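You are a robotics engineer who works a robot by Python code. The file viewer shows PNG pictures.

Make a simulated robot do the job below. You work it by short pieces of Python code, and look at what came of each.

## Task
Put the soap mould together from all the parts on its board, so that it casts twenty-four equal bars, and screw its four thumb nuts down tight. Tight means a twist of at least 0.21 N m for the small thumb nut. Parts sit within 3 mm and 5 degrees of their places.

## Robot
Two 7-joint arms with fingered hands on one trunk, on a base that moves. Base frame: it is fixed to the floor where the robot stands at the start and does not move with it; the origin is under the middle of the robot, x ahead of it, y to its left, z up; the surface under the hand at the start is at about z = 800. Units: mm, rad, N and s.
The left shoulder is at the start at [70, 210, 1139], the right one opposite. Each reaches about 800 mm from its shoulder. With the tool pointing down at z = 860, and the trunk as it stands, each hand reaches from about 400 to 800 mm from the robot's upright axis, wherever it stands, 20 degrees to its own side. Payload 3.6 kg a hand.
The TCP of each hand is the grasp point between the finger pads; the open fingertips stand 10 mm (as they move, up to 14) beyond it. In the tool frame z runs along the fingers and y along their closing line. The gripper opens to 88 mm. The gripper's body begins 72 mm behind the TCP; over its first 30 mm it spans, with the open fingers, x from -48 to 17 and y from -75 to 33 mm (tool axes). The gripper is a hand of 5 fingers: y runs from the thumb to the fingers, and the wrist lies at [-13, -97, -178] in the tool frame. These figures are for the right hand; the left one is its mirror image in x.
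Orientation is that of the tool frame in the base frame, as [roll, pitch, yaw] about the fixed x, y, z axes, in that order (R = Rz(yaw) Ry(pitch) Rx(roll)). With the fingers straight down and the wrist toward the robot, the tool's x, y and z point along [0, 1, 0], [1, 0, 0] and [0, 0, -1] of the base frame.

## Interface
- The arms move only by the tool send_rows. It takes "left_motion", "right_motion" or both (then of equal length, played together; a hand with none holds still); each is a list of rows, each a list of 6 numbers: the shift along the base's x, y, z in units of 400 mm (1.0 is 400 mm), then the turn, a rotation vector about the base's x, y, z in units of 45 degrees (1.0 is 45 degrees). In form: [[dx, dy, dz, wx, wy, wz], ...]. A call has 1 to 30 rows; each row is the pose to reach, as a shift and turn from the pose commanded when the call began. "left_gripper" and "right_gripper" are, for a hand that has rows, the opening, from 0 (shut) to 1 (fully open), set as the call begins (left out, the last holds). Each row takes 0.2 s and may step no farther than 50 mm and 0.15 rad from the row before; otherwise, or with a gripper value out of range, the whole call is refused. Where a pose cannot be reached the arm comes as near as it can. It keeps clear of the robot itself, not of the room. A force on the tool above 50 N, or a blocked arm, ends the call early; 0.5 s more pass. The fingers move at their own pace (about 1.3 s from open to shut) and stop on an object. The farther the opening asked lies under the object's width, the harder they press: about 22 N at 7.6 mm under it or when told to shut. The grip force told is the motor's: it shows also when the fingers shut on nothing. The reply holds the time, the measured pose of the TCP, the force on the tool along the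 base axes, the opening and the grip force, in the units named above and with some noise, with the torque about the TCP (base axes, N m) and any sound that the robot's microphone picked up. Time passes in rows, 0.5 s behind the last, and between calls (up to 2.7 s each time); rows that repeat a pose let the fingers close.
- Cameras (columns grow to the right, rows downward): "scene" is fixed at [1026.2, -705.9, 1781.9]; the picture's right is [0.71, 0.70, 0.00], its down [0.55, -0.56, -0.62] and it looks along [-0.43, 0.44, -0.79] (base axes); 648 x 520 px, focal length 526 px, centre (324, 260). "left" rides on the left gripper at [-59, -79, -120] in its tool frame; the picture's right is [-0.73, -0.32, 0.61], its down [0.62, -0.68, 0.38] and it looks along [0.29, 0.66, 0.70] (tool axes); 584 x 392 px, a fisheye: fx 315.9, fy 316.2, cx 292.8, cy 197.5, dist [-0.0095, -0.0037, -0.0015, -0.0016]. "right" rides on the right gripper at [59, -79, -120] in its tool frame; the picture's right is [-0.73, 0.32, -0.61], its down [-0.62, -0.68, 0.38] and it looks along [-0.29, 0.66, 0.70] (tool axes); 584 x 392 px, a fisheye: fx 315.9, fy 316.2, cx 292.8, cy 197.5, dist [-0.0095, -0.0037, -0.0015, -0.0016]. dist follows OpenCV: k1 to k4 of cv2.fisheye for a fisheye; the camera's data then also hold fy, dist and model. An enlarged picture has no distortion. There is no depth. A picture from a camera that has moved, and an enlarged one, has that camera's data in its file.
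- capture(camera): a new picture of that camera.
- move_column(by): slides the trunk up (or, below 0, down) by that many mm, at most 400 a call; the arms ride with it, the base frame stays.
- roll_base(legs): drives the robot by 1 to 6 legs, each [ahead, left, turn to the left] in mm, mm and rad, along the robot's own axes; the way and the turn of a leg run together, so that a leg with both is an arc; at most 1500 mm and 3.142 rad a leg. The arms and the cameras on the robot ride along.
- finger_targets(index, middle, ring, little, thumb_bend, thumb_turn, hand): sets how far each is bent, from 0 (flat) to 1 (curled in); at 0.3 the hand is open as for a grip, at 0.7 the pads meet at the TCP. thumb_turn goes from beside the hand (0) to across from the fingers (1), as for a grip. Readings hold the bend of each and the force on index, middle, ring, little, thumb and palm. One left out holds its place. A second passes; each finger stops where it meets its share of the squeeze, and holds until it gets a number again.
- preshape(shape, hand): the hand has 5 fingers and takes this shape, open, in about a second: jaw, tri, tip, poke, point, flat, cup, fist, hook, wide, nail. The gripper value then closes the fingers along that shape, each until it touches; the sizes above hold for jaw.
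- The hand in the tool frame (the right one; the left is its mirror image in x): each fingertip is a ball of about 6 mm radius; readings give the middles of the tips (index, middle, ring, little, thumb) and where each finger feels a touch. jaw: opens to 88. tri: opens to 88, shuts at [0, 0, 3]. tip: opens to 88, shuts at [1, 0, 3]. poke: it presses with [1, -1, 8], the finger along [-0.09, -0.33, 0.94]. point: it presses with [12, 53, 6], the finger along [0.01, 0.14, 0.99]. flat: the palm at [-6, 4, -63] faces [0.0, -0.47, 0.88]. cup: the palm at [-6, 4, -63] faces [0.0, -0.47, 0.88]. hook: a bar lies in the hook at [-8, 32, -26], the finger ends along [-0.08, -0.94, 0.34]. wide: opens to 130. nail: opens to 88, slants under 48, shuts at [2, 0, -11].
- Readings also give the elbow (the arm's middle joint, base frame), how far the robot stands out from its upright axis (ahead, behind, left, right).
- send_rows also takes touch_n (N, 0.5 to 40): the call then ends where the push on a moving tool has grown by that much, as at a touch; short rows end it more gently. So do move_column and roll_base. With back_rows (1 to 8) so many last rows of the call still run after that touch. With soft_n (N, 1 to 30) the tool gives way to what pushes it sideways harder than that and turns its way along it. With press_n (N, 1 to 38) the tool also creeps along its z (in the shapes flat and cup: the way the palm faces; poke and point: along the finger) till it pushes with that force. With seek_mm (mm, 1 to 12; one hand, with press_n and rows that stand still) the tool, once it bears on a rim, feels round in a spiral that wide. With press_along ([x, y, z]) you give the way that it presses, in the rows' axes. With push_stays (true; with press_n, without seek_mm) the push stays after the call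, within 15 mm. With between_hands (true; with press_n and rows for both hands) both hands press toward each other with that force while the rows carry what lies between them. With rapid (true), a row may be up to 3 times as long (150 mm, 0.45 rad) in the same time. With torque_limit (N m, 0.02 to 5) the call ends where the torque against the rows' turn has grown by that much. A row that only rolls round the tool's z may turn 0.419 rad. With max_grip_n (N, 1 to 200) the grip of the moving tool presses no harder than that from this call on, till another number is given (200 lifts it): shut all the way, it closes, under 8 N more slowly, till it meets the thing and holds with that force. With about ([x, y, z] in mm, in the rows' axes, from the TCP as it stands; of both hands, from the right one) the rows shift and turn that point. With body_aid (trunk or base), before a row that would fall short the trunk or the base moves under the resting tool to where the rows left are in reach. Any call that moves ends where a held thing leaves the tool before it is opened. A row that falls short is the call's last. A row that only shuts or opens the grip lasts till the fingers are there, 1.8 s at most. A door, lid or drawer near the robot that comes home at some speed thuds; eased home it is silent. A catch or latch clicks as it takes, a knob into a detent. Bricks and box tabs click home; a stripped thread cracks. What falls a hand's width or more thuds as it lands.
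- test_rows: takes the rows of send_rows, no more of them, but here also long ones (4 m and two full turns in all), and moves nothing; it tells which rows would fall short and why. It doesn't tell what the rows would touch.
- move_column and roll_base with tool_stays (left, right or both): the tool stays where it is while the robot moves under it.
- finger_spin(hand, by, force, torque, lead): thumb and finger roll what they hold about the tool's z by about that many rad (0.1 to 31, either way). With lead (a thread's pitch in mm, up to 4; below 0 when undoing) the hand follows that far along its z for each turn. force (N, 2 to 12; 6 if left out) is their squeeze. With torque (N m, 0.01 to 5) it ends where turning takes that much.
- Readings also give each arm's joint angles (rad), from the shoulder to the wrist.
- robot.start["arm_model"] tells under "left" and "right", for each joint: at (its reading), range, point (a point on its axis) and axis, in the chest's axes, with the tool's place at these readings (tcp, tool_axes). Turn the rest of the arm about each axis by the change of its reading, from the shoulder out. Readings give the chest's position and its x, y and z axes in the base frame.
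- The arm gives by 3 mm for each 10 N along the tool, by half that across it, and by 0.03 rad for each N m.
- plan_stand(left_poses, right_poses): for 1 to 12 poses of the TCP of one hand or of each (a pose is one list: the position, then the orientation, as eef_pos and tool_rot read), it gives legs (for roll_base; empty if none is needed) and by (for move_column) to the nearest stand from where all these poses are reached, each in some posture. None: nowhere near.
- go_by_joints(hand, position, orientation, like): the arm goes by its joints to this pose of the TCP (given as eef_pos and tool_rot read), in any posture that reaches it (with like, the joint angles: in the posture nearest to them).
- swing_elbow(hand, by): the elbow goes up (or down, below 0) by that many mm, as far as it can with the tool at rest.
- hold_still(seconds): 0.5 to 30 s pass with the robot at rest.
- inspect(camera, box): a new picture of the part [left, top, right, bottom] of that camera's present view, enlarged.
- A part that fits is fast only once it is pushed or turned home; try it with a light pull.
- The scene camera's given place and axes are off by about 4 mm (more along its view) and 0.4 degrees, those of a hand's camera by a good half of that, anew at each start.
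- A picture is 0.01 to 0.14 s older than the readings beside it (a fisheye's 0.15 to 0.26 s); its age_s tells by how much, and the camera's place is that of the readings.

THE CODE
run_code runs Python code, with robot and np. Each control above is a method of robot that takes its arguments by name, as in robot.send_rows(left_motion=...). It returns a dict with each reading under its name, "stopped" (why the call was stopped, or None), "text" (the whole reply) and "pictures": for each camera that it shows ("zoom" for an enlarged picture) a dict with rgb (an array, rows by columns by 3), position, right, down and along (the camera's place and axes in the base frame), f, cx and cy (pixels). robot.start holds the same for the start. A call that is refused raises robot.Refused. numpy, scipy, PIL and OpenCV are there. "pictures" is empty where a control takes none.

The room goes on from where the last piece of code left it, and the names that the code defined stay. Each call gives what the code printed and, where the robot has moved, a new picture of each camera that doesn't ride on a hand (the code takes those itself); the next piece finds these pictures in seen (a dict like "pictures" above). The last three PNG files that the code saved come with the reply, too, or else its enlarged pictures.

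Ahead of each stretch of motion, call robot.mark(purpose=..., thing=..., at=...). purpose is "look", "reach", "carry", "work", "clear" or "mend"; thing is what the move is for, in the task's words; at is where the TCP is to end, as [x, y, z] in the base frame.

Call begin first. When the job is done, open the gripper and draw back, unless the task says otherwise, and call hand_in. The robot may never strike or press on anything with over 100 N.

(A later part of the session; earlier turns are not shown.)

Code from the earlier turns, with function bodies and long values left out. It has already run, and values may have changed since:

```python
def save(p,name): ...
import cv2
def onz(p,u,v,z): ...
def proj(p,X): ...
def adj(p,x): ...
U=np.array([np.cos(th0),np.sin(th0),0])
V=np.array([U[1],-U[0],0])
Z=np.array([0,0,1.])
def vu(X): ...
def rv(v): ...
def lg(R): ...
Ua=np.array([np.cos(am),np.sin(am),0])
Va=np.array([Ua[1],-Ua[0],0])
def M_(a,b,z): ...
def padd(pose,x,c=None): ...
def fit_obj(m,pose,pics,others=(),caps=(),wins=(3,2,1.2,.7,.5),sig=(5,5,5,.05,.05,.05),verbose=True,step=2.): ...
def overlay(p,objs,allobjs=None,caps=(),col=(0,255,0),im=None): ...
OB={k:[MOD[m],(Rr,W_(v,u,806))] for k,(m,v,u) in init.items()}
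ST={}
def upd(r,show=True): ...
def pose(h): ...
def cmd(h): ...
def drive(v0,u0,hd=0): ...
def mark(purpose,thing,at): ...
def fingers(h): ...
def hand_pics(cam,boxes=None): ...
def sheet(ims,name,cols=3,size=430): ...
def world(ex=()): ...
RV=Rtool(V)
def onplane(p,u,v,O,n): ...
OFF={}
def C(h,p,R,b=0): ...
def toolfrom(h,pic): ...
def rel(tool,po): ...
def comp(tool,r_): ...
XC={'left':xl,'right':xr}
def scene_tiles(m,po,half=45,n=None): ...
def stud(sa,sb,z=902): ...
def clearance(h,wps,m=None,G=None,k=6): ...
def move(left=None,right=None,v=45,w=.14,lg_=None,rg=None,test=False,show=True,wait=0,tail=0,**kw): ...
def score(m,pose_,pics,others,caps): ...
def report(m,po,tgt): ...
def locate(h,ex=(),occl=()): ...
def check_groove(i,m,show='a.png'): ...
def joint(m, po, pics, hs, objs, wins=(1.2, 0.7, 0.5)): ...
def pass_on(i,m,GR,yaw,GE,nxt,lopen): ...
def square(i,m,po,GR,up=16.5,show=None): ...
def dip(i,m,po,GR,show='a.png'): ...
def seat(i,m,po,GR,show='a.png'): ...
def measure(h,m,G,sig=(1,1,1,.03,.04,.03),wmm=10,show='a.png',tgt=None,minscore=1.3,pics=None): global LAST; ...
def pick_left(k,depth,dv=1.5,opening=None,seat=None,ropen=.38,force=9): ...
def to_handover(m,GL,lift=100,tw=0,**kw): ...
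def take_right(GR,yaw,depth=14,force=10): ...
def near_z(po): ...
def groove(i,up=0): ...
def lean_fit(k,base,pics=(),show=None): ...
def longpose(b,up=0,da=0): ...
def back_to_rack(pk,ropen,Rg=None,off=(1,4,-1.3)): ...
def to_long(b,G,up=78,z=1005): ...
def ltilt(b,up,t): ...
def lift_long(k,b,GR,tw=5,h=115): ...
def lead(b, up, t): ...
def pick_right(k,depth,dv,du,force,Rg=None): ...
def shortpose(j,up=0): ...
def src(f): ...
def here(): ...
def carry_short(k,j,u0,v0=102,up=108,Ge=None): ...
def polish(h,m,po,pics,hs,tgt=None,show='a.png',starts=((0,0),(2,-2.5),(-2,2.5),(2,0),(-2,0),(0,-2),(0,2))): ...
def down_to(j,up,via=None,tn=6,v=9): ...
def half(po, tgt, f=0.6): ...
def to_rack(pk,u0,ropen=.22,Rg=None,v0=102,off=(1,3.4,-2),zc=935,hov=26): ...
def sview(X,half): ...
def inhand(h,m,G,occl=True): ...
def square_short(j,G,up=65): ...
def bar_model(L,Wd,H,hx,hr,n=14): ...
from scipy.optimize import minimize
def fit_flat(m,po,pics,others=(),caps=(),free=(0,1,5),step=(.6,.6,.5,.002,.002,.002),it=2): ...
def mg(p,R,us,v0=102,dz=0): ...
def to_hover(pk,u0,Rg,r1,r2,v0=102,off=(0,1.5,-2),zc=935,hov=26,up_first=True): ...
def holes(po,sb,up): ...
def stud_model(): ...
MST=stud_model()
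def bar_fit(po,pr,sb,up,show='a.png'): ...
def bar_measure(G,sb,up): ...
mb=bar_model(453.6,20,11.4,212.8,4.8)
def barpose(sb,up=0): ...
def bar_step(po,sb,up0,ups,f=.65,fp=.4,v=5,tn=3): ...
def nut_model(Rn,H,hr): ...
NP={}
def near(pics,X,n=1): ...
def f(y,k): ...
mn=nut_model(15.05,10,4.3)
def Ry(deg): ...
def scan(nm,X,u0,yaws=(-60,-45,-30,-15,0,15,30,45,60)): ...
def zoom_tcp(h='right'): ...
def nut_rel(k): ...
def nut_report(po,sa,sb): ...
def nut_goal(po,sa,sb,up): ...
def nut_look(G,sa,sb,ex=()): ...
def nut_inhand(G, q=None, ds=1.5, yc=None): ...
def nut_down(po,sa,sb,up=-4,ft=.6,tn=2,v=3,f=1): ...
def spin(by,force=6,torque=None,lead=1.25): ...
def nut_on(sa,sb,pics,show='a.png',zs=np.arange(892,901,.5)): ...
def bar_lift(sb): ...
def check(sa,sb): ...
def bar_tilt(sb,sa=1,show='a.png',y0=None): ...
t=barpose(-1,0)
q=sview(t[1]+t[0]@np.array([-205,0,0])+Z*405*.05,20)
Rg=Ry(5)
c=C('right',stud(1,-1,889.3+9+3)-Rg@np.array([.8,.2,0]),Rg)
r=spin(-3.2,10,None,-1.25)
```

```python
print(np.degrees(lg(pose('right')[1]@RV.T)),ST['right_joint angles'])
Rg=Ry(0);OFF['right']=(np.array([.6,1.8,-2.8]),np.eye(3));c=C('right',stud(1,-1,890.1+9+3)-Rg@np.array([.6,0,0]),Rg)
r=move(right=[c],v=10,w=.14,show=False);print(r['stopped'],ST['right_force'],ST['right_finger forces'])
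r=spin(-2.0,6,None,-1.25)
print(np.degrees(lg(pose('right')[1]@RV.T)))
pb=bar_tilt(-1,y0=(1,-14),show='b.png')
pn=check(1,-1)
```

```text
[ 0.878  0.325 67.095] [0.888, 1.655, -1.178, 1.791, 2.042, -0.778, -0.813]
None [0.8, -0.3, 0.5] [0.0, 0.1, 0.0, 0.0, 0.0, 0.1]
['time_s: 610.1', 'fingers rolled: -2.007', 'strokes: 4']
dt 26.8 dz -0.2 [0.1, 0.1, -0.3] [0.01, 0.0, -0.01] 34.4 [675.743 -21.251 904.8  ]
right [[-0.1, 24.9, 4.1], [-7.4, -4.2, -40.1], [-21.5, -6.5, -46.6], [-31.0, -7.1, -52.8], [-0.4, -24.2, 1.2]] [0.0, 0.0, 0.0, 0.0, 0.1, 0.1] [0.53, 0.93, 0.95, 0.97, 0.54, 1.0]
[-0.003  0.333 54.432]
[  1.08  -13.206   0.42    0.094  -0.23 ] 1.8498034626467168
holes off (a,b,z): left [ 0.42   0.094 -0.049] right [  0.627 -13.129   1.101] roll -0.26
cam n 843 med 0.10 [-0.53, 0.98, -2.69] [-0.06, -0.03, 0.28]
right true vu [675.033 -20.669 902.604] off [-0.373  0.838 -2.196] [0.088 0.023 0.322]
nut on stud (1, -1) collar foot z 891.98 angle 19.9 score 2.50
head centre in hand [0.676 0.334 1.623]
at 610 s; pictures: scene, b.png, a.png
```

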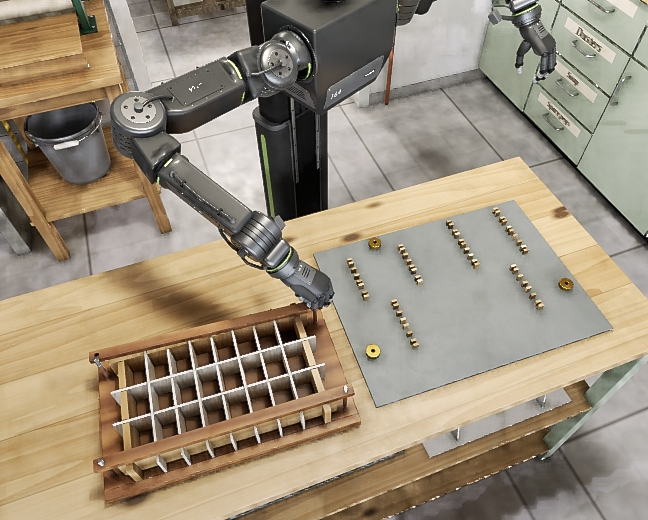

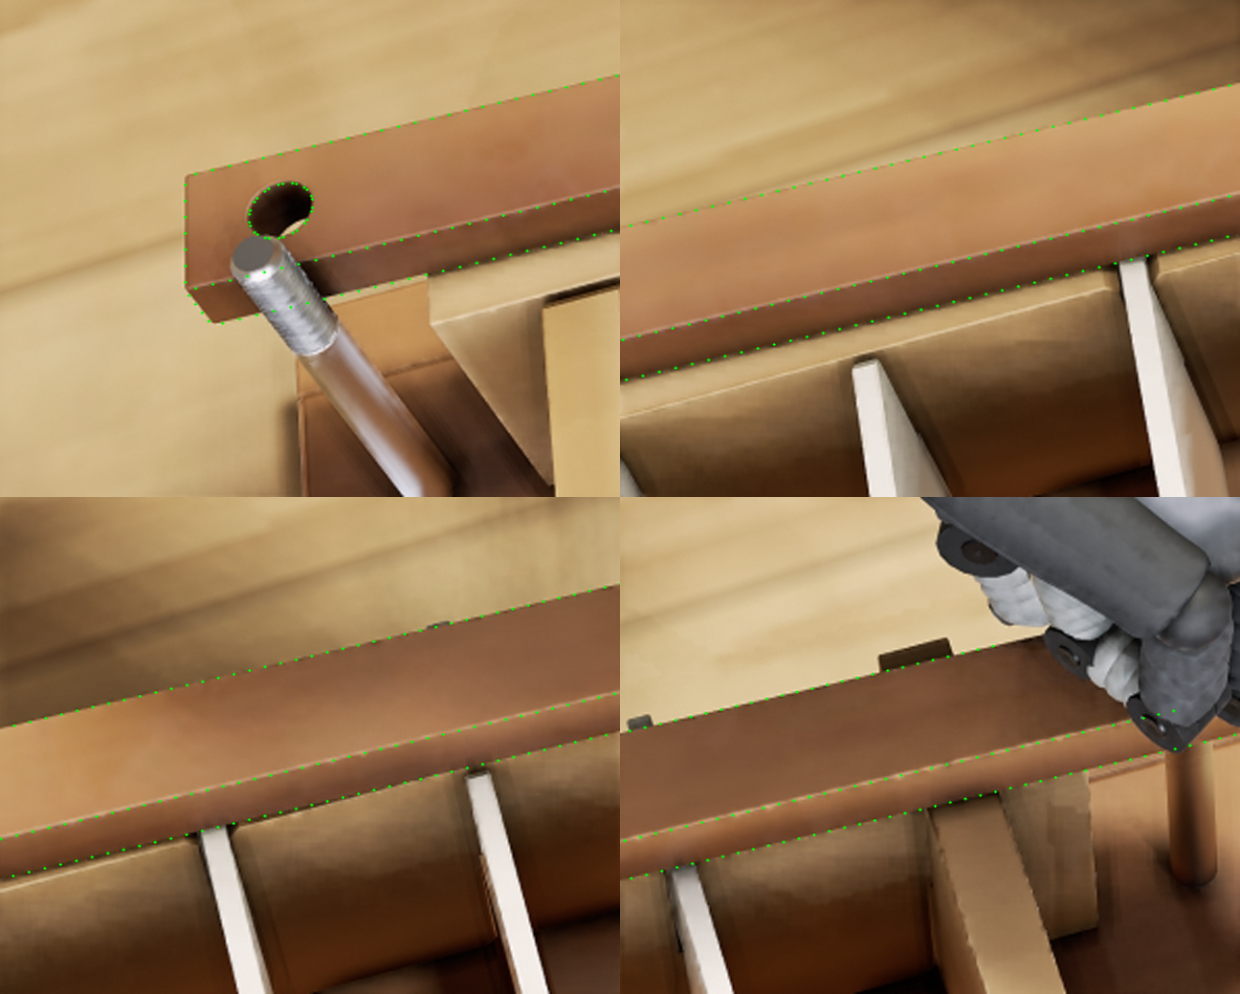

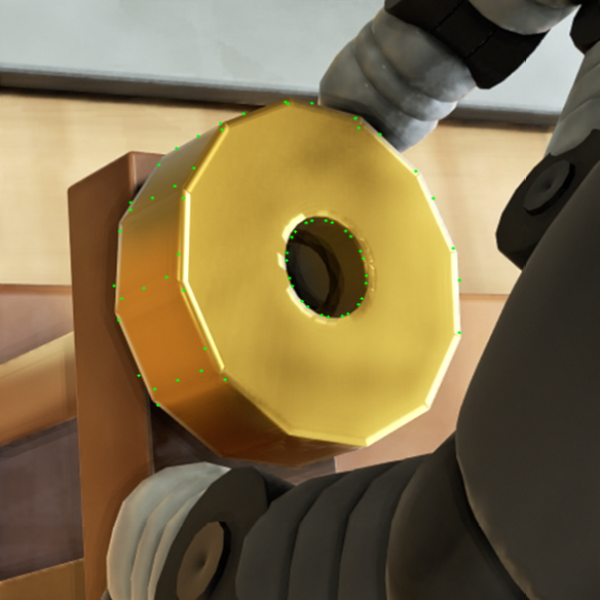

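```python
OB['bar1'][1]=pb
aX=-146;pkb=pb[1]+pb[0][:,0]*aX;pkb[2]=888.2;Rg=Ry(-3)
mark('mend','clamp bar end back onto its stud',pkb)
p,R=cmd('right');hv=pkb-np.array([0,0,-2.5])
w=[(p+Z*32,R,15),(np.r_[hv[:2],934],Rg,20),(hv+Z*20,Rg)];print(clearance('right',w,k=10));assert move(right=w,test=True)
r=move(right=w,v=40,tail=1);fingers('right')
TR,pr=locate('right')
pn=nut_on(1,-1,[sview(stud(1,-1,897),13)],show='a.png');OB['nNL']=[mn,pn]
ends=[sview(pb[1]+pb[0]@np.array([x,0,0]),18) for x in (-205,205)]
pb2=fit_obj(mb,pb,list(pr)+scene_tiles(mb,pb)+ends,world(['bar1']),'auto',wins=(1.5,1,.7,.5),verbose=False);holes(pb2,-1,0);print(rel(TR,pb2)[1])
```

```text
[6, 10, 15, 19, 22, 26, 27, 26, 37, 36, 35, 35, 33, 29, 23, 21, 18, 16]
11 rows: ['every row is in reach']
t 613.0 stop None
 l vu [ 333.025  624.856 1060.3  ] F [-0.7, 0.5, -0.3] T [0.02, -0.03, 0.01] w 33.0 g 0.1
 r vu [ 655.723 -378.395  911.5  ] F [-0.5, -0.1, 0.3] T [0.04, -0.02, 0.01] w 34.4 g 0.0
right [[-0.1, 24.9, 4.1], [-7.4, -4.2, -40.1], [-21.5, -6.5, -46.6], [-29.8, -6.5, -51.7], [-0.4, -24.2, 1.2]] [0.0, 0.0, 0.1, 0.0, 0.0, 0.1] [0.53, 0.93, 0.95, 0.96, 0.54, 1.0]
cam n 2912 med 0.11 [0.61, -0.38, -0.73] [0.05, 0.03, 0.21]
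right true vu [ 656.1   -378.364  911.538] off [-0.164 -0.433  0.838] [0.159 0.119 0.281]
nut on stud (1, -1) collar foot z 892.52 angle 14.3 score 2.30
holes off (a,b,z): left [0.062 0.554 1.145] right [  0.309 -13.904   0.381] roll 0.45
[146.068   0.576  32.476]
at 613 s; pictures: scene, a.png
```

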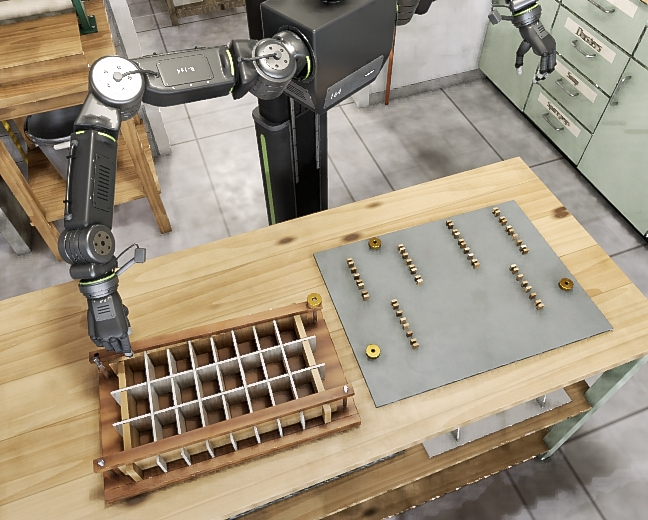

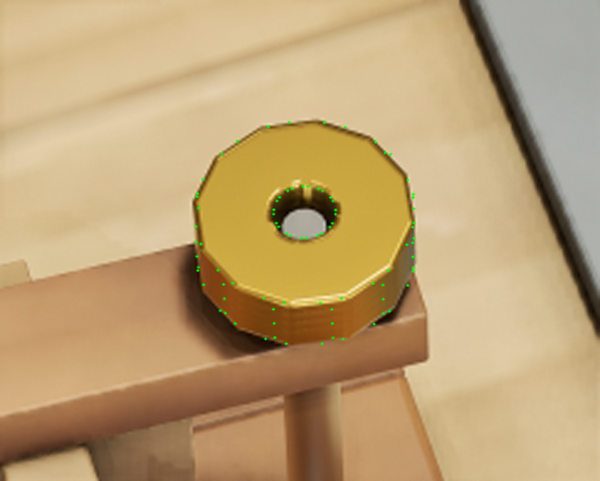

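```python
OB['bar1'][1]=pb2;pkb=pb2[1]+pb2[0][:,0]*aX;pkb[2]=888.2
OFF['right']=(np.array([-.2,-.4,-1.8]),OFF['right'][1])
r=move(right=[C('right',pkb,Rg)],v=6,tail=1,show=False,touch_n=3);print(r['stopped'],ST['right_force'],vu(pose('right')[0]));fingers('right')
TR,pr=locate('right');print(rel(TR,pb2)[1])
q=adj(hand_pics('right',[[200,170,370,340]])[0],XC['right']);sheet([overlay(q,world(),world(),'auto'),sview(stud(-1,-1,895)+Ua*30,30)['rgb']],'a.png',2,640)
```

```text
None [-0.7, -0.3, -0.3] [ 655.9   -377.634  889.4  ]
right [[-0.1, 24.9, 4.1], [-7.4, -4.2, -40.1], [-21.5, -6.5, -46.6], [-29.8, -6.5, -51.7], [-0.4, -24.2, 1.2]] [0.0, 0.1, 0.1, 0.0, 0.0, 0.1] [0.53, 0.93, 0.95, 0.96, 0.54, 1.0]
cam n 2196 med 0.10 [-0.03, 0.89, -1.39] [-0.05, 0.15, 0.03]
right true vu [ 655.548 -378.174  888.935] off [-0.105 -0.399 -1.065] [-0.242 -0.002  0.014]
[145.998  -0.412   8.938]
at 615 s; pictures: scene, a.png
```

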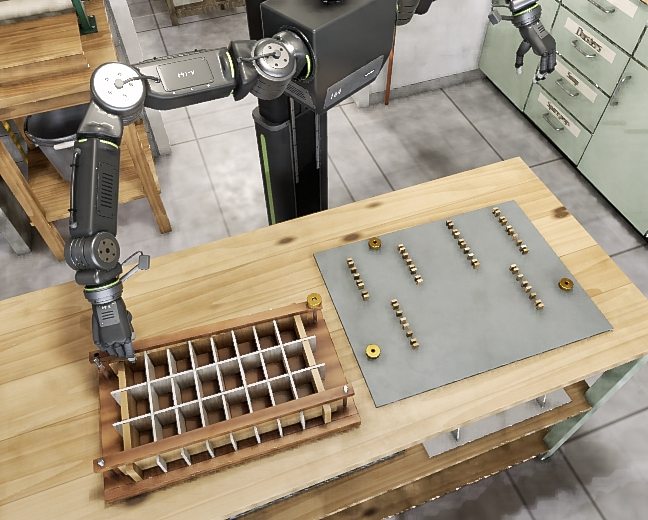

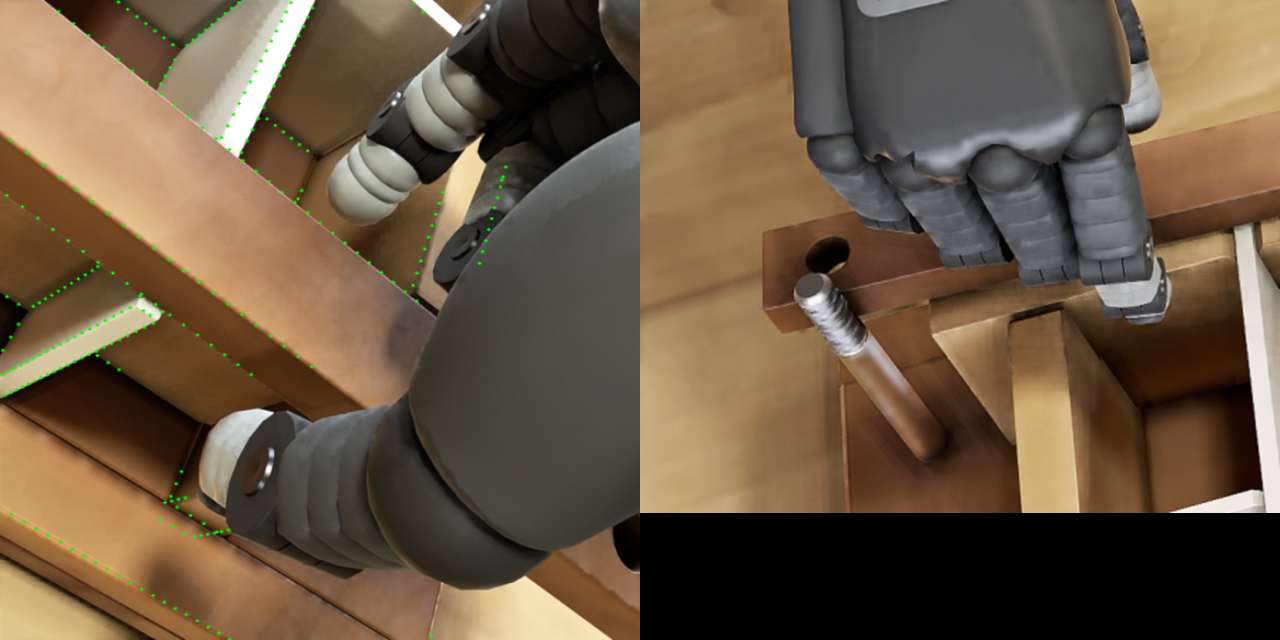

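```python
r=upd(robot.send_rows(right_motion=[[0]*6]*3,right_gripper=0,max_grip_n=13));fingers('right')
assert ST['right_finger forces'][4]>3
OB.pop('bar1')
p,R=cmd('right');up=p+Z*24+Ua*.8
r=move(right=[(p+Z*23+Ua*.8-Va*.5,R,2),(up+Va*11.6,rv([0,0,np.radians(1.8)])@R)],v=6,tail=1,show=False);print(r['stopped'],ST['right_force']);fingers('right')
def end_measure(y0,show='a.png'):
    TR,pr=locate('right',occl=[(mb,barpose(-1,12))]);pb=bar_tilt(-1,y0=y0,show=None)
    ends=[sview(pb[1]+pb[0]@np.array([x,0,0]),18) for x in (-205,190)];hs=scene_tiles(mb,pb)
    pb=fit_obj(mb,pb,list(pr)+hs+ends,world(),'auto',wins=(2,1.5,1,.7,.5),verbose=False);holes(pb,-1,0);print(['%.2f'%score(mb,pb,x,world(),'auto') for x in (pr,hs,ends)],rel(TR,pb)[1])
    st=[(MST,(np.eye(3),stud(-1,-1)))];q=adj(hand_pics('right',[[200,170,370,340]])[0],XC['right'])
    sheet([overlay(ends[0],st,None,(),(255,0,0),im=overlay(ends[0],[(mb,pb)],None,())),overlay(q,[(mb,pb)],None,'auto')],show,2,640);return pb
pb=end_measure((28,0))
```

```text
t 616.8 stop None
 l vu [ 333.159  625.035 1060.1  ] F [0.1, -0.1, 0.3] T [-0.01, 0.0, -0.01] w 33.0 g 0.0
 r vu [ 655.993 -379.155  891.3  ] F [2.0, -2.5, 2.9] T [-0.06, -0.13, -0.01] w 14.5 g 12.4
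right [[0.0, 11.4, 3.4], [-7.3, -1.8, -46.5], [-20.8, -5.6, -51.7], [-31.1, -6.2, -57.0], [-0.1, -14.7, 2.5]] [13.1, 0.1, 0.0, 0.1, 9.3, 0.0] [0.63, 0.99, 1.0, 1.0, 0.61, 1.0]
None [0.1, -0.5, -0.8]
right [[1.1, 10.4, 3.2], [-7.6, -1.6, -49.3], [-21.1, -4.0, -55.2], [-31.7, -4.6, -59.4], [0.5, -16.2, 1.9]] [12.3, 0.0, 0.0, 0.0, 12.2, 0.1] [0.64, 1.0, 1.0, 1.0, 0.61, 1.0]
cam n 2764 med 0.11 [-1.11, 0.05, -3.0] [-0.14, -0.09, 0.08]
right true vu [ 666.418 -378.066  911.82 ] off [-0.971 -0.465 -2.18 ] [-0.059  0.014  0.285]
[30.258  0.129  0.209 -0.961  0.146] 1.7782398671609119
holes off (a,b,z): left [ 0.172 -0.961 -1.368] right [ 1.39  -0.832 30.795] roll 0.17
holes off (a,b,z): left [-0.184 -0.547 -0.239] right [ 0.806 -2.27  28.723] roll 0.80
['2.86', '1.96', '1.79'] [145.705  -0.751  18.725]
at 619 s; pictures: scene, a.png
```

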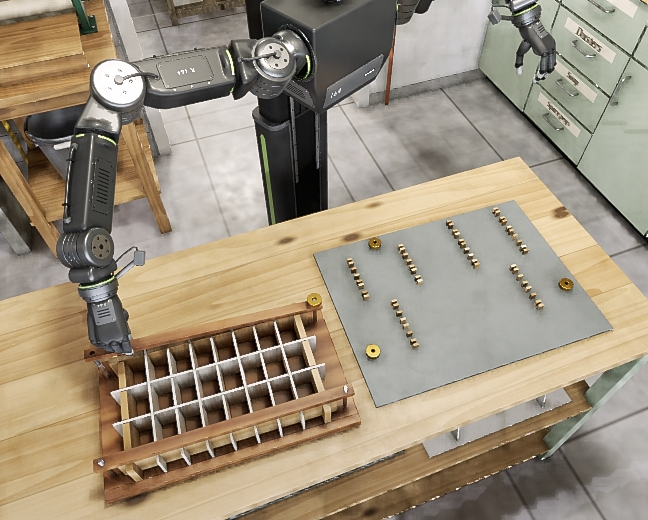

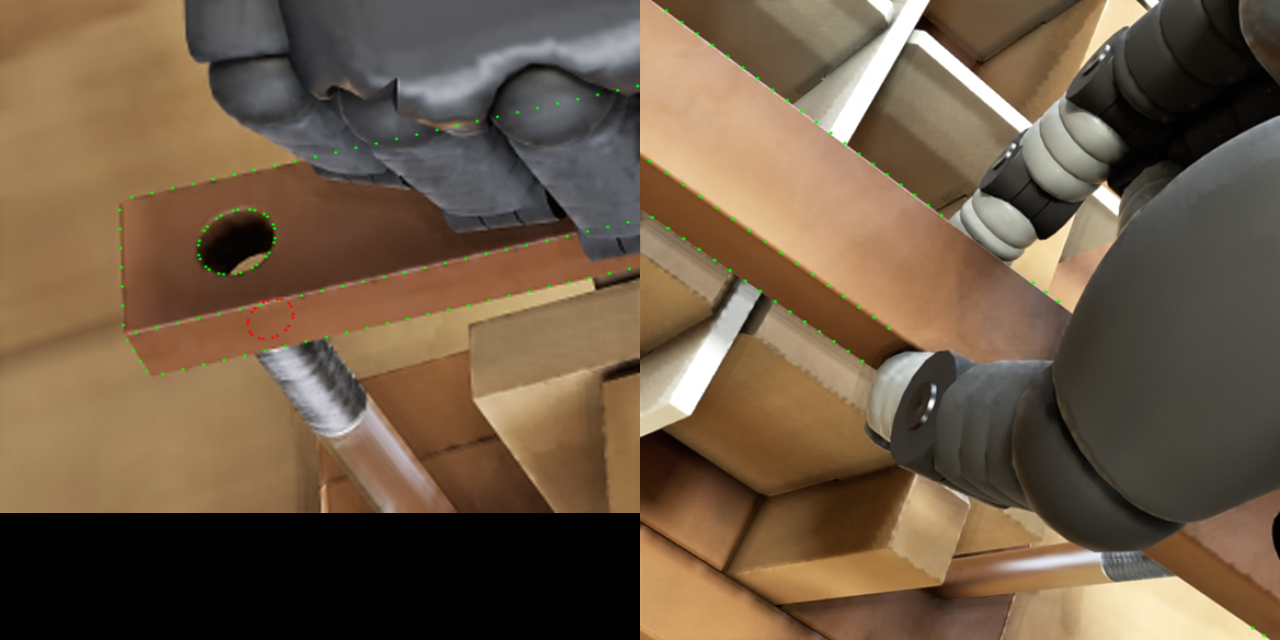

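```python
p,R=cmd('right');s_=p+Va*1.6-Ua*.4
r=move(right=[(s_-Z*1,R,1),(s_-Z*23-Ua*.4,R)],v=3.5,tail=1,show=False,touch_n=2.5);print(r['stopped'],ST['right_force'],vu(pose('right')[0]));fingers('right')
pb=end_measure((2,0))
```

```text
None [-0.7, -0.1, -0.2] [ 667.575 -378.817  890.7  ]
right [[0.1, 11.2, 2.6], [-7.6, -1.6, -49.3], [-21.1, -4.0, -55.2], [-31.7, -4.6, -59.4], [0.5, -16.2, 1.9]] [12.2, 0.1, 0.0, 0.0, 12.2, 0.0] [0.64, 1.0, 1.0, 1.0, 0.61, 1.0]
cam n 2183 med 0.12 [-0.01, 0.17, -2.21] [-0.16, 0.0, 0.13]
right true vu [ 668.133 -378.73   889.784] off [-0.777 -0.372 -1.216] [-0.127  0.049  0.356]
[ 2.368  1.908  0.851 -1.405  0.062] 1.5674503409802543
holes off (a,b,z): left [ 0.852 -1.405 -0.107] right [0.863 0.505 2.413] roll 0.07
holes off (a,b,z): left [ 0.675 -1.067  0.987] right [0.678 0.116 1.939] roll 0.72
['2.95', '1.80', '1.65'] [146.69   -1.332   9.269]
at 621 s; pictures: scene, a.png
```

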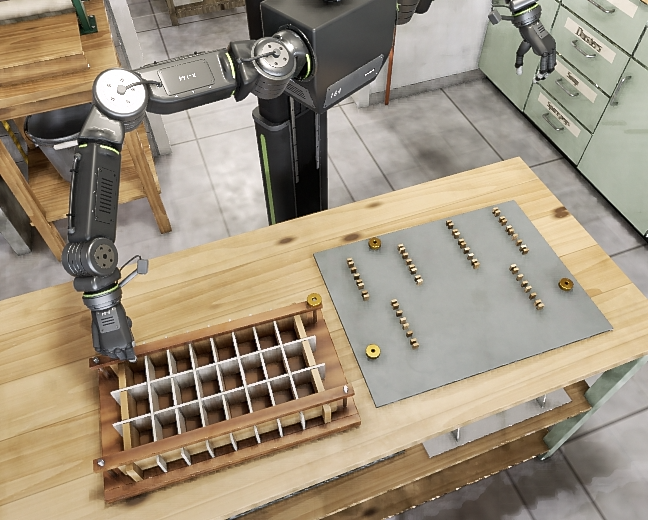

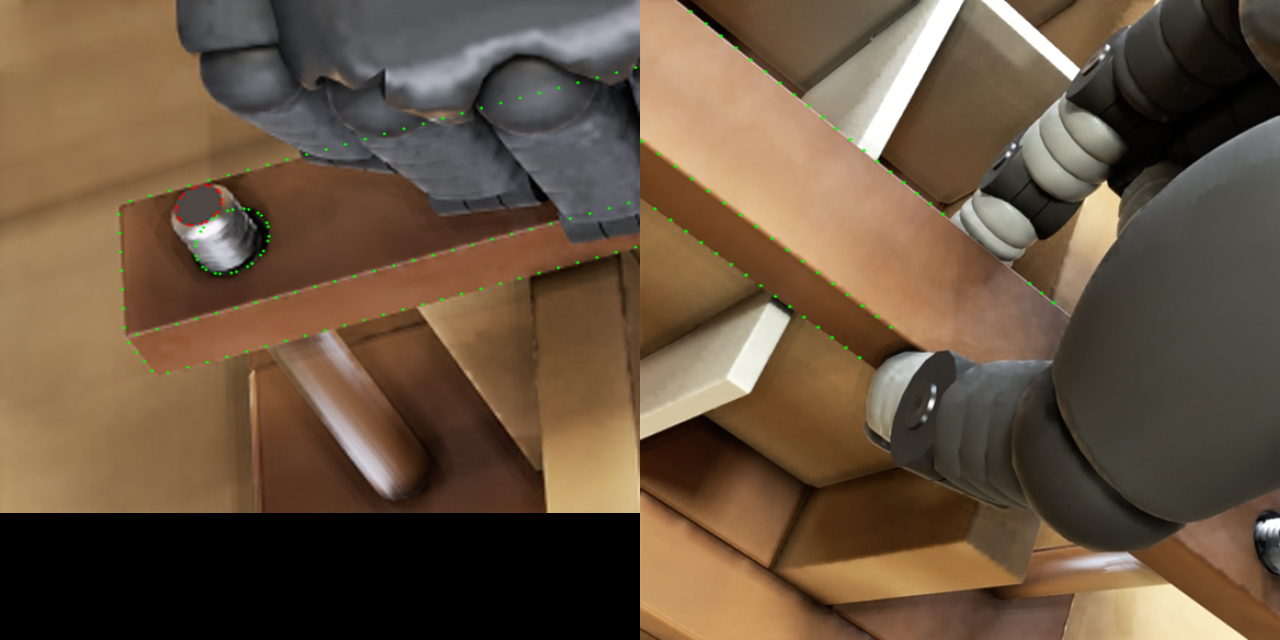

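```python
OB['bar1']=[mb,barpose(-1,.6)];OB['bar2']=[mb,barpose(1,.6)]
pk=NP['n3'][1]+Z*7.7;Rg=Ry(30.2)
mark('reach','thumb nut',pk)
TR,pr=to_hover(pk-Rg[:,0]*1.0,328,Rg,.46,None,off=(1,2.5,-2.3),zc=938,hov=30)
q=zoom_tcp()
sheet([overlay(x,world(),world(),'auto') for x in pr[6:9]+[q]],'a.png',2,520)
bar_lift(-1)
```

```text
[4, 8, 10, 14, 21, 34, 42, 43, 42, 56, 176]
20 rows: ['every row is in reach']
None [1.426, 0.445, -1.471, 1.237, 0.965, -1.093, 0.846]
t 630.6 stop None
 l vu [ 333.277  776.641 1060.8  ] F [-0.6, 0.5, 0.1] T [-0.01, 0.03, 0.01] w 33.0 g 0.1
 r vu [761.923 533.572 938.2  ] F [0.3, 0.6, -1.0] T [0.0, 0.0, 0.01] w 40.8 g 0.2
[237.3, 244.5, -0.0] [102.198 325.034   0.   ]
t 632.3 stop None
 l vu [ 332.785  776.506 1060.5  ] F [0.3, 0.7, -0.5] T [-0.01, -0.01, -0.01] w 33.0 g 0.0
 r vu [759.819 534.864 850.8  ] F [0.6, -0.6, 0.1] T [0.0, -0.06, -0.02] w 40.8 g 0.1
right [[0.0, 26.2, 4.3], [-6.6, -2.9, -39.5], [-20.2, -6.4, -45.8], [-29.8, -7.2, -51.9], [-0.1, -27.3, 3.2]] [0.0, 0.1, 0.0, 0.0, 0.0, 0.0] [0.5, 0.93, 0.95, 0.96, 0.52, 1.0]
cam n 152 med 0.13 [-3.24, -2.64, -2.07] [-0.12, 0.07, 4.97]
right true vu [759.633 539.77  847.972] off [ 0.081  3.822 -2.228] [-0.142  0.057  4.968]
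bar -1 left/right end (score,dz,da,db) [[1.3, 1.0, 0.7, -0.7], [1.73, 0.5, 0.7, 0.7]]
at 632 s; pictures: scene, a.png
```

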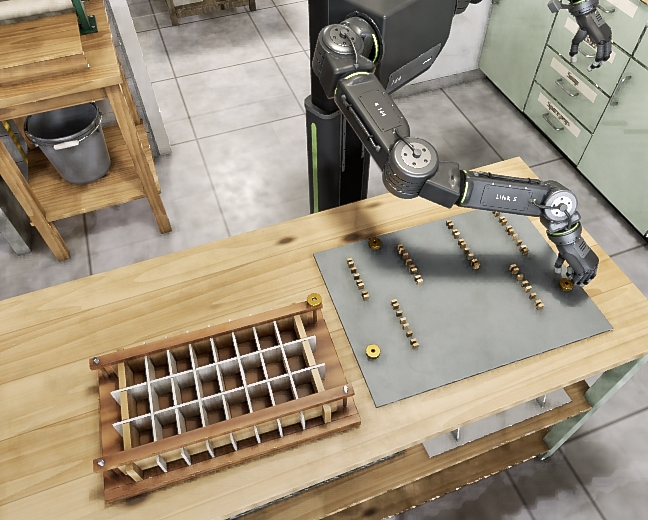

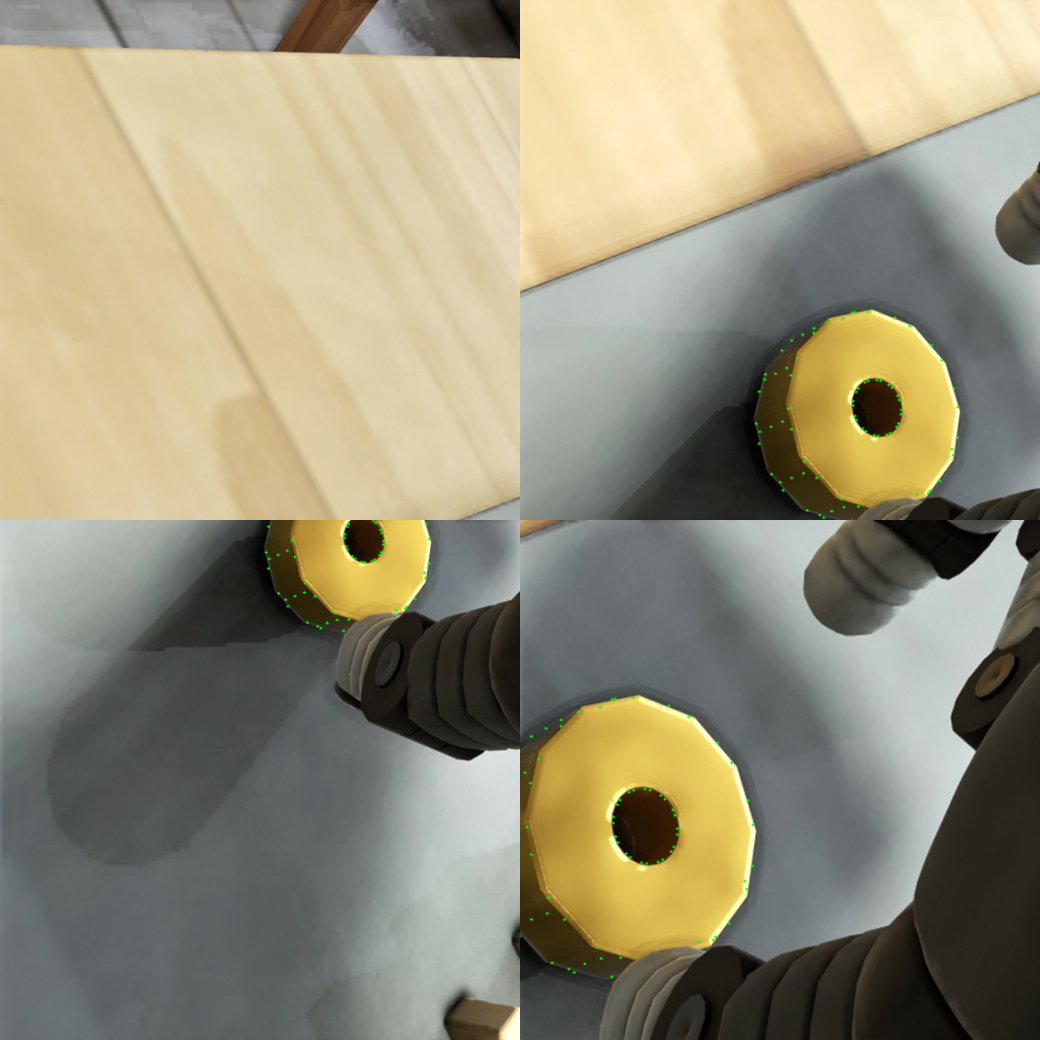

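```python
def nut_size(G,q=None,add=.4,n=2):
    # in-hand fit with the depth from the nut's known size
    po,G,q=nut_inhand(G,q);cen=po[1]+po[0]@[0,0,5];dr=cen-q['position'];dr/=np.linalg.norm(dr)
    qs_=[q]+[zoom_tcp() for _ in range(n)];S=np.arange(-4,4.1,.5);sc=np.array([score(mn,(po[0],po[1]+dr*s_),qs_,(),'auto') for s_ in S])
    i=np.clip(np.argmax(np.convolve(sc,[1,1,1],'same')),3,len(S)-4);cf=np.polyfit(S[i-3:i+4],sc[i-3:i+4],2);s_=float(np.clip(-cf[1]/2/cf[0],-4,4))+add
    po=(po[0],po[1]+dr*s_);G=rel(toolfrom('right',q),po);print('depth shift %.2f'%s_,'head centre in hand',G[1]+G[0]@[0,0,5]);return po,G,q
def nut_descend(k,pk,Rg):
    c=C('right',pk-Rg[:,0]*1.0,Rg)
    r=move(right=[(c[0]+Z*16,c[1],5),c],v=7,show=False,tail=1);print(r['stopped'],ST['right_force'],vu(pose('right')[0]));fingers('right')
    G=rel((pk-Rg[:,0]*1.0,Rg),OB[k][1]);XC['right']=np.array([0,0,-2.,0,0,0]);OFF['right']=(OFF['right'][0],np.eye(3))
    po,G,q=nut_size(G);sheet([overlay(q,[(mn,po)],None,'auto')],'a.png',1,600);return G
G=nut_descend('n3',pk,Rg)
```

```text
None [-0.8, 0.4, 0.6] [762.503 534.199 818.7  ]
right [[0.0, 26.2, 4.3], [-6.6, -2.9, -39.5], [-20.2, -6.4, -45.8], [-29.8, -7.2, -51.9], [-0.1, -27.3, 3.2]] [0.0, 0.0, 0.0, 0.0, 0.0, 0.0] [0.5, 0.93, 0.95, 0.96, 0.52, 1.0]
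nut score 2.68 head centre in hand [ 1.255 -0.043  2.849] tilt deg (x,y) [ 0.223 -0.725] spin 7.8
depth shift -0.66 head centre in hand [ 1.5   -0.377  2.33 ]
at 634 s; pictures: scene, a.png
```

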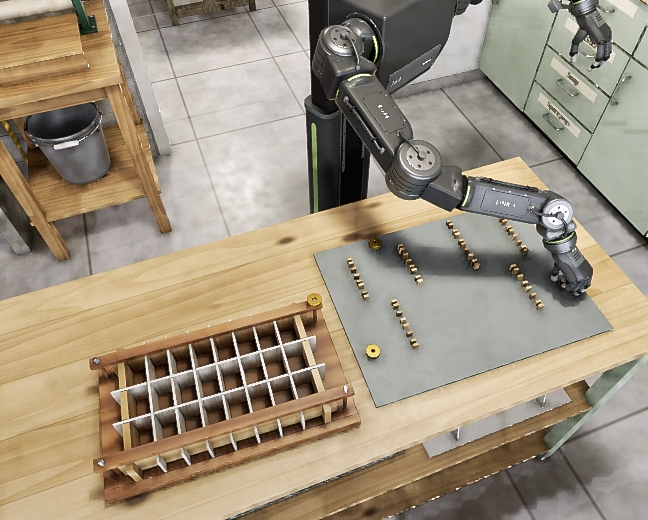

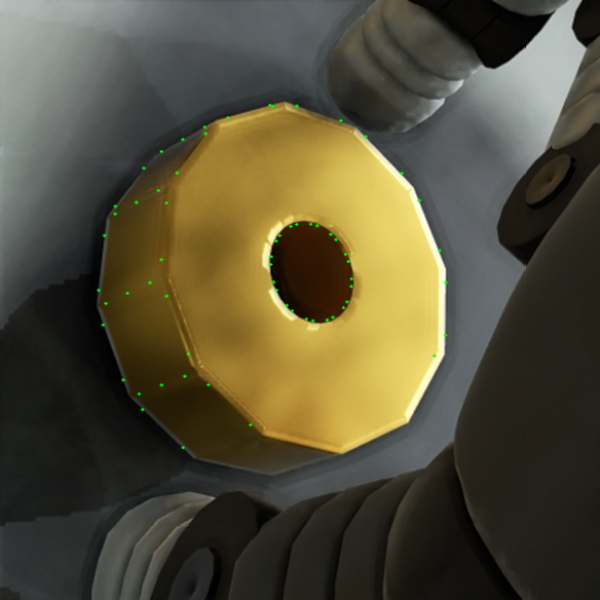

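```python
def nut_look(G,sa,sb):
    TR,pr=locate('right',occl=[(mn,comp((pose('right')[0]+OFF['right'][0],pose('right')[1]),G))]);po,G,q=nut_size(G);nut_report(po,sa,sb)
    st=[(MST,(np.eye(3),stud(sa,sb)))];wq=adj(hand_pics('right',[[190,150,370,330]])[0],XC['right'])
    qs=sview(po[1],9);im=qs['rgb'].copy();X=np.vstack([np.linspace(e[0],e[1],8) for e in mn['E'] if abs(e[0][2]-e[1][2])<1 and np.hypot(*e[0][:2])>10])
    for c in proj(qs,X@po[0].T+po[1]): cv2.circle(im,(int(round(c[0])),int(round(c[1]))),1,(0,255,0),-1)
    sheet([overlay(q,st,None,(),(255,0,0),im=overlay(q,[(mn,po)],None,'auto')),overlay(wq,world(),world()+[(mn,po)],'auto'),im],'a.png',3,520)
    return po,G
def nut_carry(k,G,sa,sb,Rp,off,u0=None,zc=None):
    r=upd(robot.send_rows(right_motion=[[0]*6]*3,right_gripper=0,max_grip_n=10));fingers('right')
    assert ST['right_finger forces'][4]>2.5
    po,G,q=nut_size(G);OB.pop(k);OFF['right']=(np.array(off,float),np.eye(3))
    p,R=cmd('right');tg=stud(sa,sb)+Z*(4+11)-Rp@G[1]-OFF['right'][0];zc=zc or tg[2]+14
    mark('carry','thumb nut onto its stud',tg+OFF['right'][0]-Z*16)
    if u0 is None:
        w=[(p+Z*12,R,5),(np.r_[p[:2],zc],R,30),(np.r_[tg[:2],zc],Rp,12),(tg,Rp)];assert move(right=w,test=True)
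        r=move(right=w,v=36,tail=1)
    else:
        h=here();pre=np.r_[(tg+U*(h[1]-u0)+V*(h[0]-102))[:2],zc]
        w=[(p+Z*12,R,5),(np.r_[p[:2],zc],R,30),(pre,Rp)];assert move(right=w,test=True)
        r=move(right=w,v=36,show=False);assert not r['stopped'];drive(102,u0);r=move(right=[(tg,Rp)],v=10,tail=1)
    fingers('right');return nut_look(G,sa,sb)
po,G=nut_carry('n3',G,1,1,Ry(-22),(1,1,-2.3))
```

```text
t 636.0 stop stopped in row 3 (right hand): the held thing left the tool; the commanded pose is now the measured one
 l vu [ 332.785  776.506 1060.5  ] F [0.2, -0.2, 0.3] T [0.03, 0.0, -0.01] w 33.0 g 0.1
 r vu [762.503 534.199 818.7  ] F [0.5, -0.1, -0.3] T [-0.03, 0.02, 0.01] w 7.0 g 0.0
right [[1.6, 9.3, 4.6], [-6.6, -2.9, -39.5], [-21.2, -5.5, -47.2], [-29.8, -7.2, -51.9], [0.2, -10.1, 1.7]] [0.0, 0.0, 0.1, 0.0, 0.0, 0.0] [0.66, 0.93, 0.95, 0.97, 0.66, 1.0]
Traceback (most recent call last):
  File "code177", line 23, in <module>
    po,G=nut_carry('n3',G,1,1,Ry(-22),(1,1,-2.3))
         ~~~~~~~~~^^^^^^^^^^^^^^^^^^^^^^^^^^^^^^^
  File "code177", line 11, in nut_carry
    assert ST['right_finger forces'][4]>2.5
           ^^^^^^^^^^^^^^^^^^^^^^^^^^^^^^^^
AssertionError
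at 636 s; pictures: scene
```

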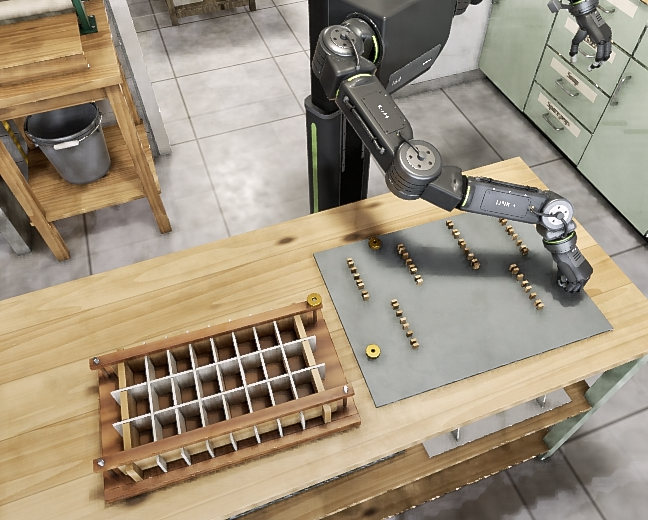

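```python
q=sview(NP['n3'][1],60);save(q,'a.png');save(robot.capture(camera='right')['pictures']['right'],'b.png');save(robot.capture(camera='scene')['pictures']['scene'],'c.png')
print([l for l in r['text'].split('\n') if not l.startswith(('left_','right_'))])
```

```text
['time_s: 621.2', "right joints allow a turn about the tool's z of: [0.349, -0.698]", 'trunk travel left (down, up): [-695.0, 245.0]', 'robot x, y, heading: [172.1, 111.8, 0.001]', 'stands out: [460.0, 267.0, 581.0, 806.0]', 'chest position: [172.4, 110.5, 1161.0]', 'chest axes: [[1.0, 0.0012, -0.0009], [-0.0012, 1.0, 0.0009], [0.0009, -0.0009, 1.0]]']
at 636 s; pictures: a.png, b.png, c.png
```

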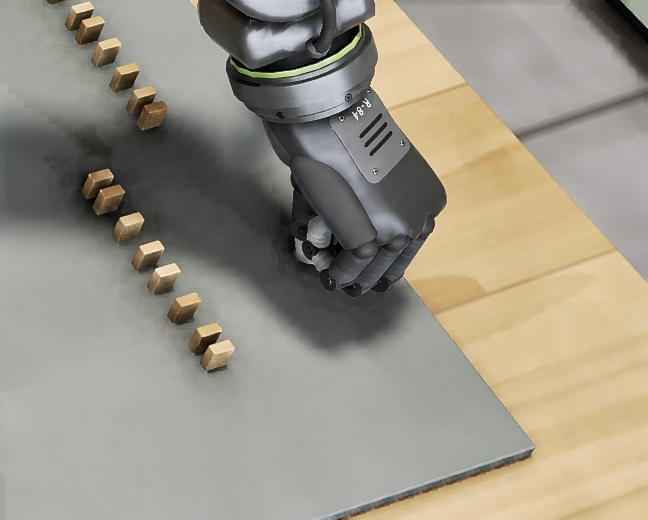

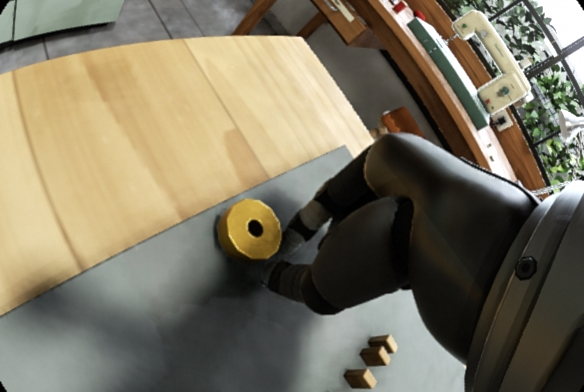

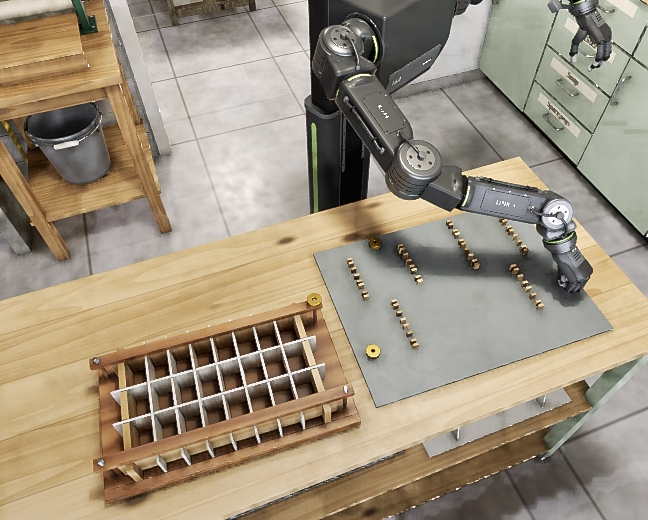

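```python
def nut_free(G0,box=(205,185,305,285)):
    q=adj(hand_pics('right',[list(box)])[0],XC['right']);T_=toolfrom('right',q)
    best=max((score(mn,comp(T_,(rv([0,0,np.radians(a_)])@G0[0],G0[1]+[dx,dy,0])),[q],(),'auto'),dx,dy,a_) for dx in np.arange(-4,4.1,1) for dy in np.arange(-4,4.1,1) for a_ in (0,10,20))
    G=(rv([0,0,np.radians(best[3])])@G0[0],G0[1]+[best[1],best[2],0]);po,G,q=nut_inhand(G,q);sheet([overlay(q,[(mn,po)],None,'auto')],'a.png',1,600);return po,G
hp=adj(robot.capture(camera='right')['pictures']['right'],XC['right']);T_=toolfrom('right',hp)
X=onplane(hp,255.5,228.5,T_[0]+T_[1][:,2]*(2.3-5),T_[1][:,2]);x=T_[1].T@(X-T_[0]);print(x)
po,G=nut_free((G[0],np.r_[x[:2],G[1][2]]))
```

```text
[20.554  1.081 -2.7  ]
nut score 2.39 head centre in hand [20.581  1.14   2.253] tilt deg (x,y) [ 0.483 -0.872] spin -3.1
at 636 s; pictures: a.png
```

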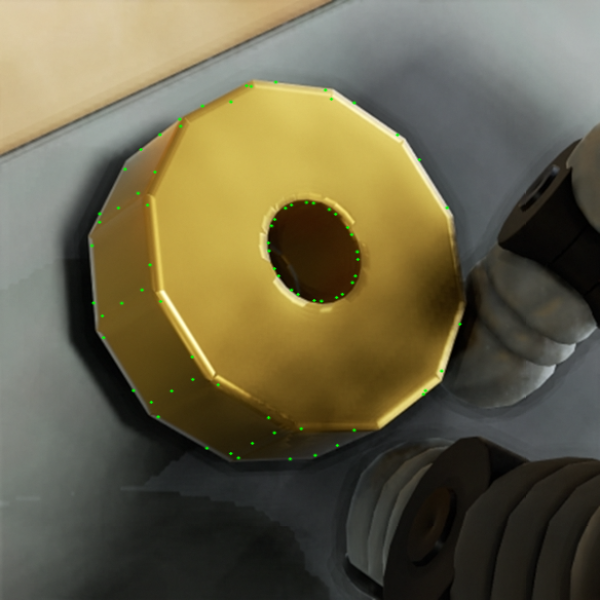

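```python
def centre_on(G,want=(-.4,0,2.6),wait=0,rg=None,v=6):
    p,R=cmd('right');sp=np.radians((np.degrees(np.arctan2(G[0][1,0],G[0][0,0]))+15)%30-15);R2=R@rv([0,0,sp]);cen=p+R@(G[1]+G[0]@[0,0,5])
    p2=cen-R2@np.array(want);Gn=rel((p2,R2),comp((p,R),G))
    r=move(right=[(p2,R2)],v=v,wait=wait,rg=rg,tail=1,show=False);print(r['stopped'],ST['right_force']);fingers('right');return Gn
mark('mend','thumb nut, new grip',pose('right')[0]+pose('right')[1][:,0]*21)
G=centre_on(G,wait=2,rg=.46)
po,G,q=nut_size(G);sheet([overlay(q,[(mn,po)],None,'auto')],'a.png',1,600)
```

```text
None [1.0, 0.8, -0.3]
right [[-0.2, 26.2, 3.3], [-6.6, -2.9, -39.5], [-21.2, -5.5, -47.2], [-29.8, -7.2, -51.9], [0.4, -27.2, 1.5]] [0.0, 0.0, 0.1, 0.1, 0.1, 0.0] [0.51, 0.93, 0.95, 0.96, 0.52, 1.0]
nut score 2.74 head centre in hand [0.634 0.264 2.933] tilt deg (x,y) [ 0.854 -1.267] spin -0.7
depth shift -0.74 head centre in hand [ 0.908 -0.107  2.359]
at 639 s; pictures: scene, a.png
```

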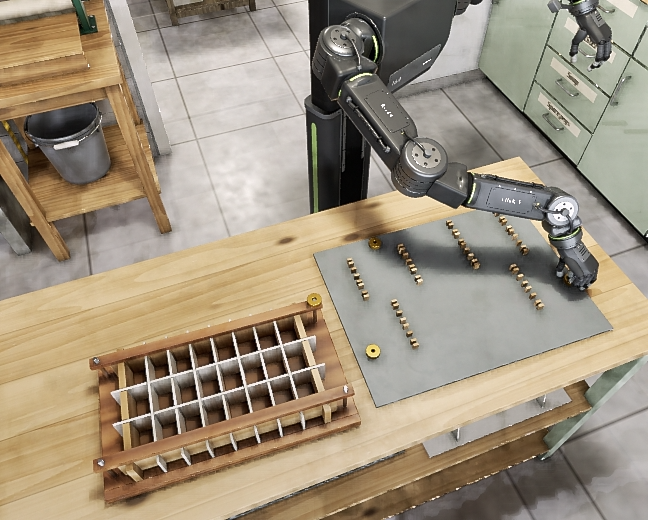

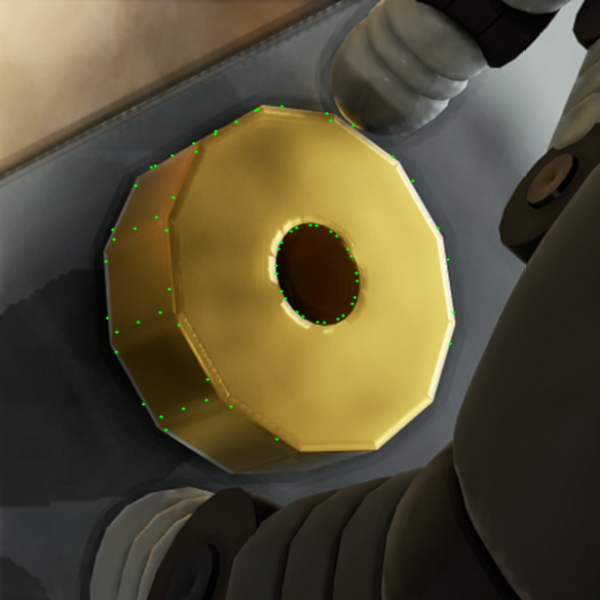

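```python
def nut_carry(k,G,sa,sb,Rp,off,u0=None,zc=None):
    r=upd(robot.send_rows(right_motion=[[0]*6]*3,right_gripper=0,max_grip_n=6));fingers('right')
    assert ST['right_finger forces'][4]>2.5
    po,G,q=nut_size(G);assert abs((G[1]+G[0]@[0,0,5])[0])<3
    OB.pop(k);OFF['right']=(np.array(off,float),np.eye(3))
    p,R=cmd('right');tg=stud(sa,sb)+Z*(4+11)-Rp@G[1]-OFF['right'][0];zc=zc or tg[2]+14
    mark('carry','thumb nut onto its stud',tg+OFF['right'][0]-Z*16)
    if u0 is None:
        w=[(p+Z*12,R,5),(np.r_[p[:2],zc],R,30),(np.r_[tg[:2],zc],Rp,12),(tg,Rp)];assert move(right=w,test=True)
        r=move(right=w,v=32,tail=1)
    else:
        h=here();pre=np.r_[(tg+U*(h[1]-u0)+V*(h[0]-102))[:2],zc]
        w=[(p+Z*12,R,5),(np.r_[p[:2],zc],R,30),(pre,Rp)];assert move(right=w,test=True)
        r=move(right=w,v=32,show=False);assert not r['stopped'];drive(102,u0);r=move(right=[(tg,Rp)],v=10,tail=1)
    fingers('right');return nut_look(G,sa,sb)
po,G=nut_carry('n3',G,1,1,Ry(-22),(1,1,-2.3))
```

```text
t 640.8 stop None
 l vu [ 332.83  776.64 1060.5 ] F [0.0, -1.1, 0.5] T [-0.02, 0.01, -0.01] w 33.0 g 0.1
 r vu [755.172 553.682 821.3  ] F [-0.8, -0.4, -0.2] T [0.03, 0.02, 0.0] w 24.1 g 6.2
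right [[-0.2, 16.5, 2.3], [-7.0, -3.2, -46.6], [-21.6, -6.2, -51.3], [-30.3, -5.0, -56.0], [-0.2, -19.3, 2.4]] [5.2, 0.1, 0.0, 0.0, 5.3, 0.0] [0.6, 0.98, 0.99, 1.0, 0.59, 1.0]
nut score 2.94 head centre in hand [0.278 0.211 1.853] tilt deg (x,y) [ 0.671 -1.174] spin -2.3
depth shift -0.32 head centre in hand [0.4   0.047 1.601]
18 rows: ['every row is in reach']
t 647.3 stop None
 l vu [ 332.346  772.927 1060.3  ] F [0.7, 0.3, 0.4] T [0.0, -0.01, -0.01] w 33.0 g 0.1
 r vu [867.523 -27.811 925.6  ] F [-0.5, 0.7, -0.4] T [0.02, 0.0, 0.05] w 24.0 g 6.3
right [[-0.2, 16.5, 2.3], [-7.4, -2.3, -49.3], [-21.0, -4.1, -54.6], [-31.2, -4.8, -60.1], [-1.3, -17.9, 2.4]] [5.5, 0.0, 0.0, 0.0, 5.4, 0.0] [0.6, 1.0, 1.0, 1.0, 0.6, 1.0]
cam n 768 med 0.10 [1.53, -1.08, -1.56] [-0.0, -0.21, 0.09]
right true vu [869.219 -25.846 923.435] off [ 0.576 -0.426 -2.464] [ 0.182 -0.089  0.41 ]
nut score 1.94 head centre in hand [ 0.123 -0.153  1.597] tilt deg (x,y) [1.7   0.782] spin -1.5
depth shift 1.93 head centre in hand [-0.607  0.821  3.096]
collar foot from stud top (a,b,z) [-2.744  0.38   9.34 ] tilt (a,b) [1.119 1.333]
at 647 s; pictures: scene, a.png
```

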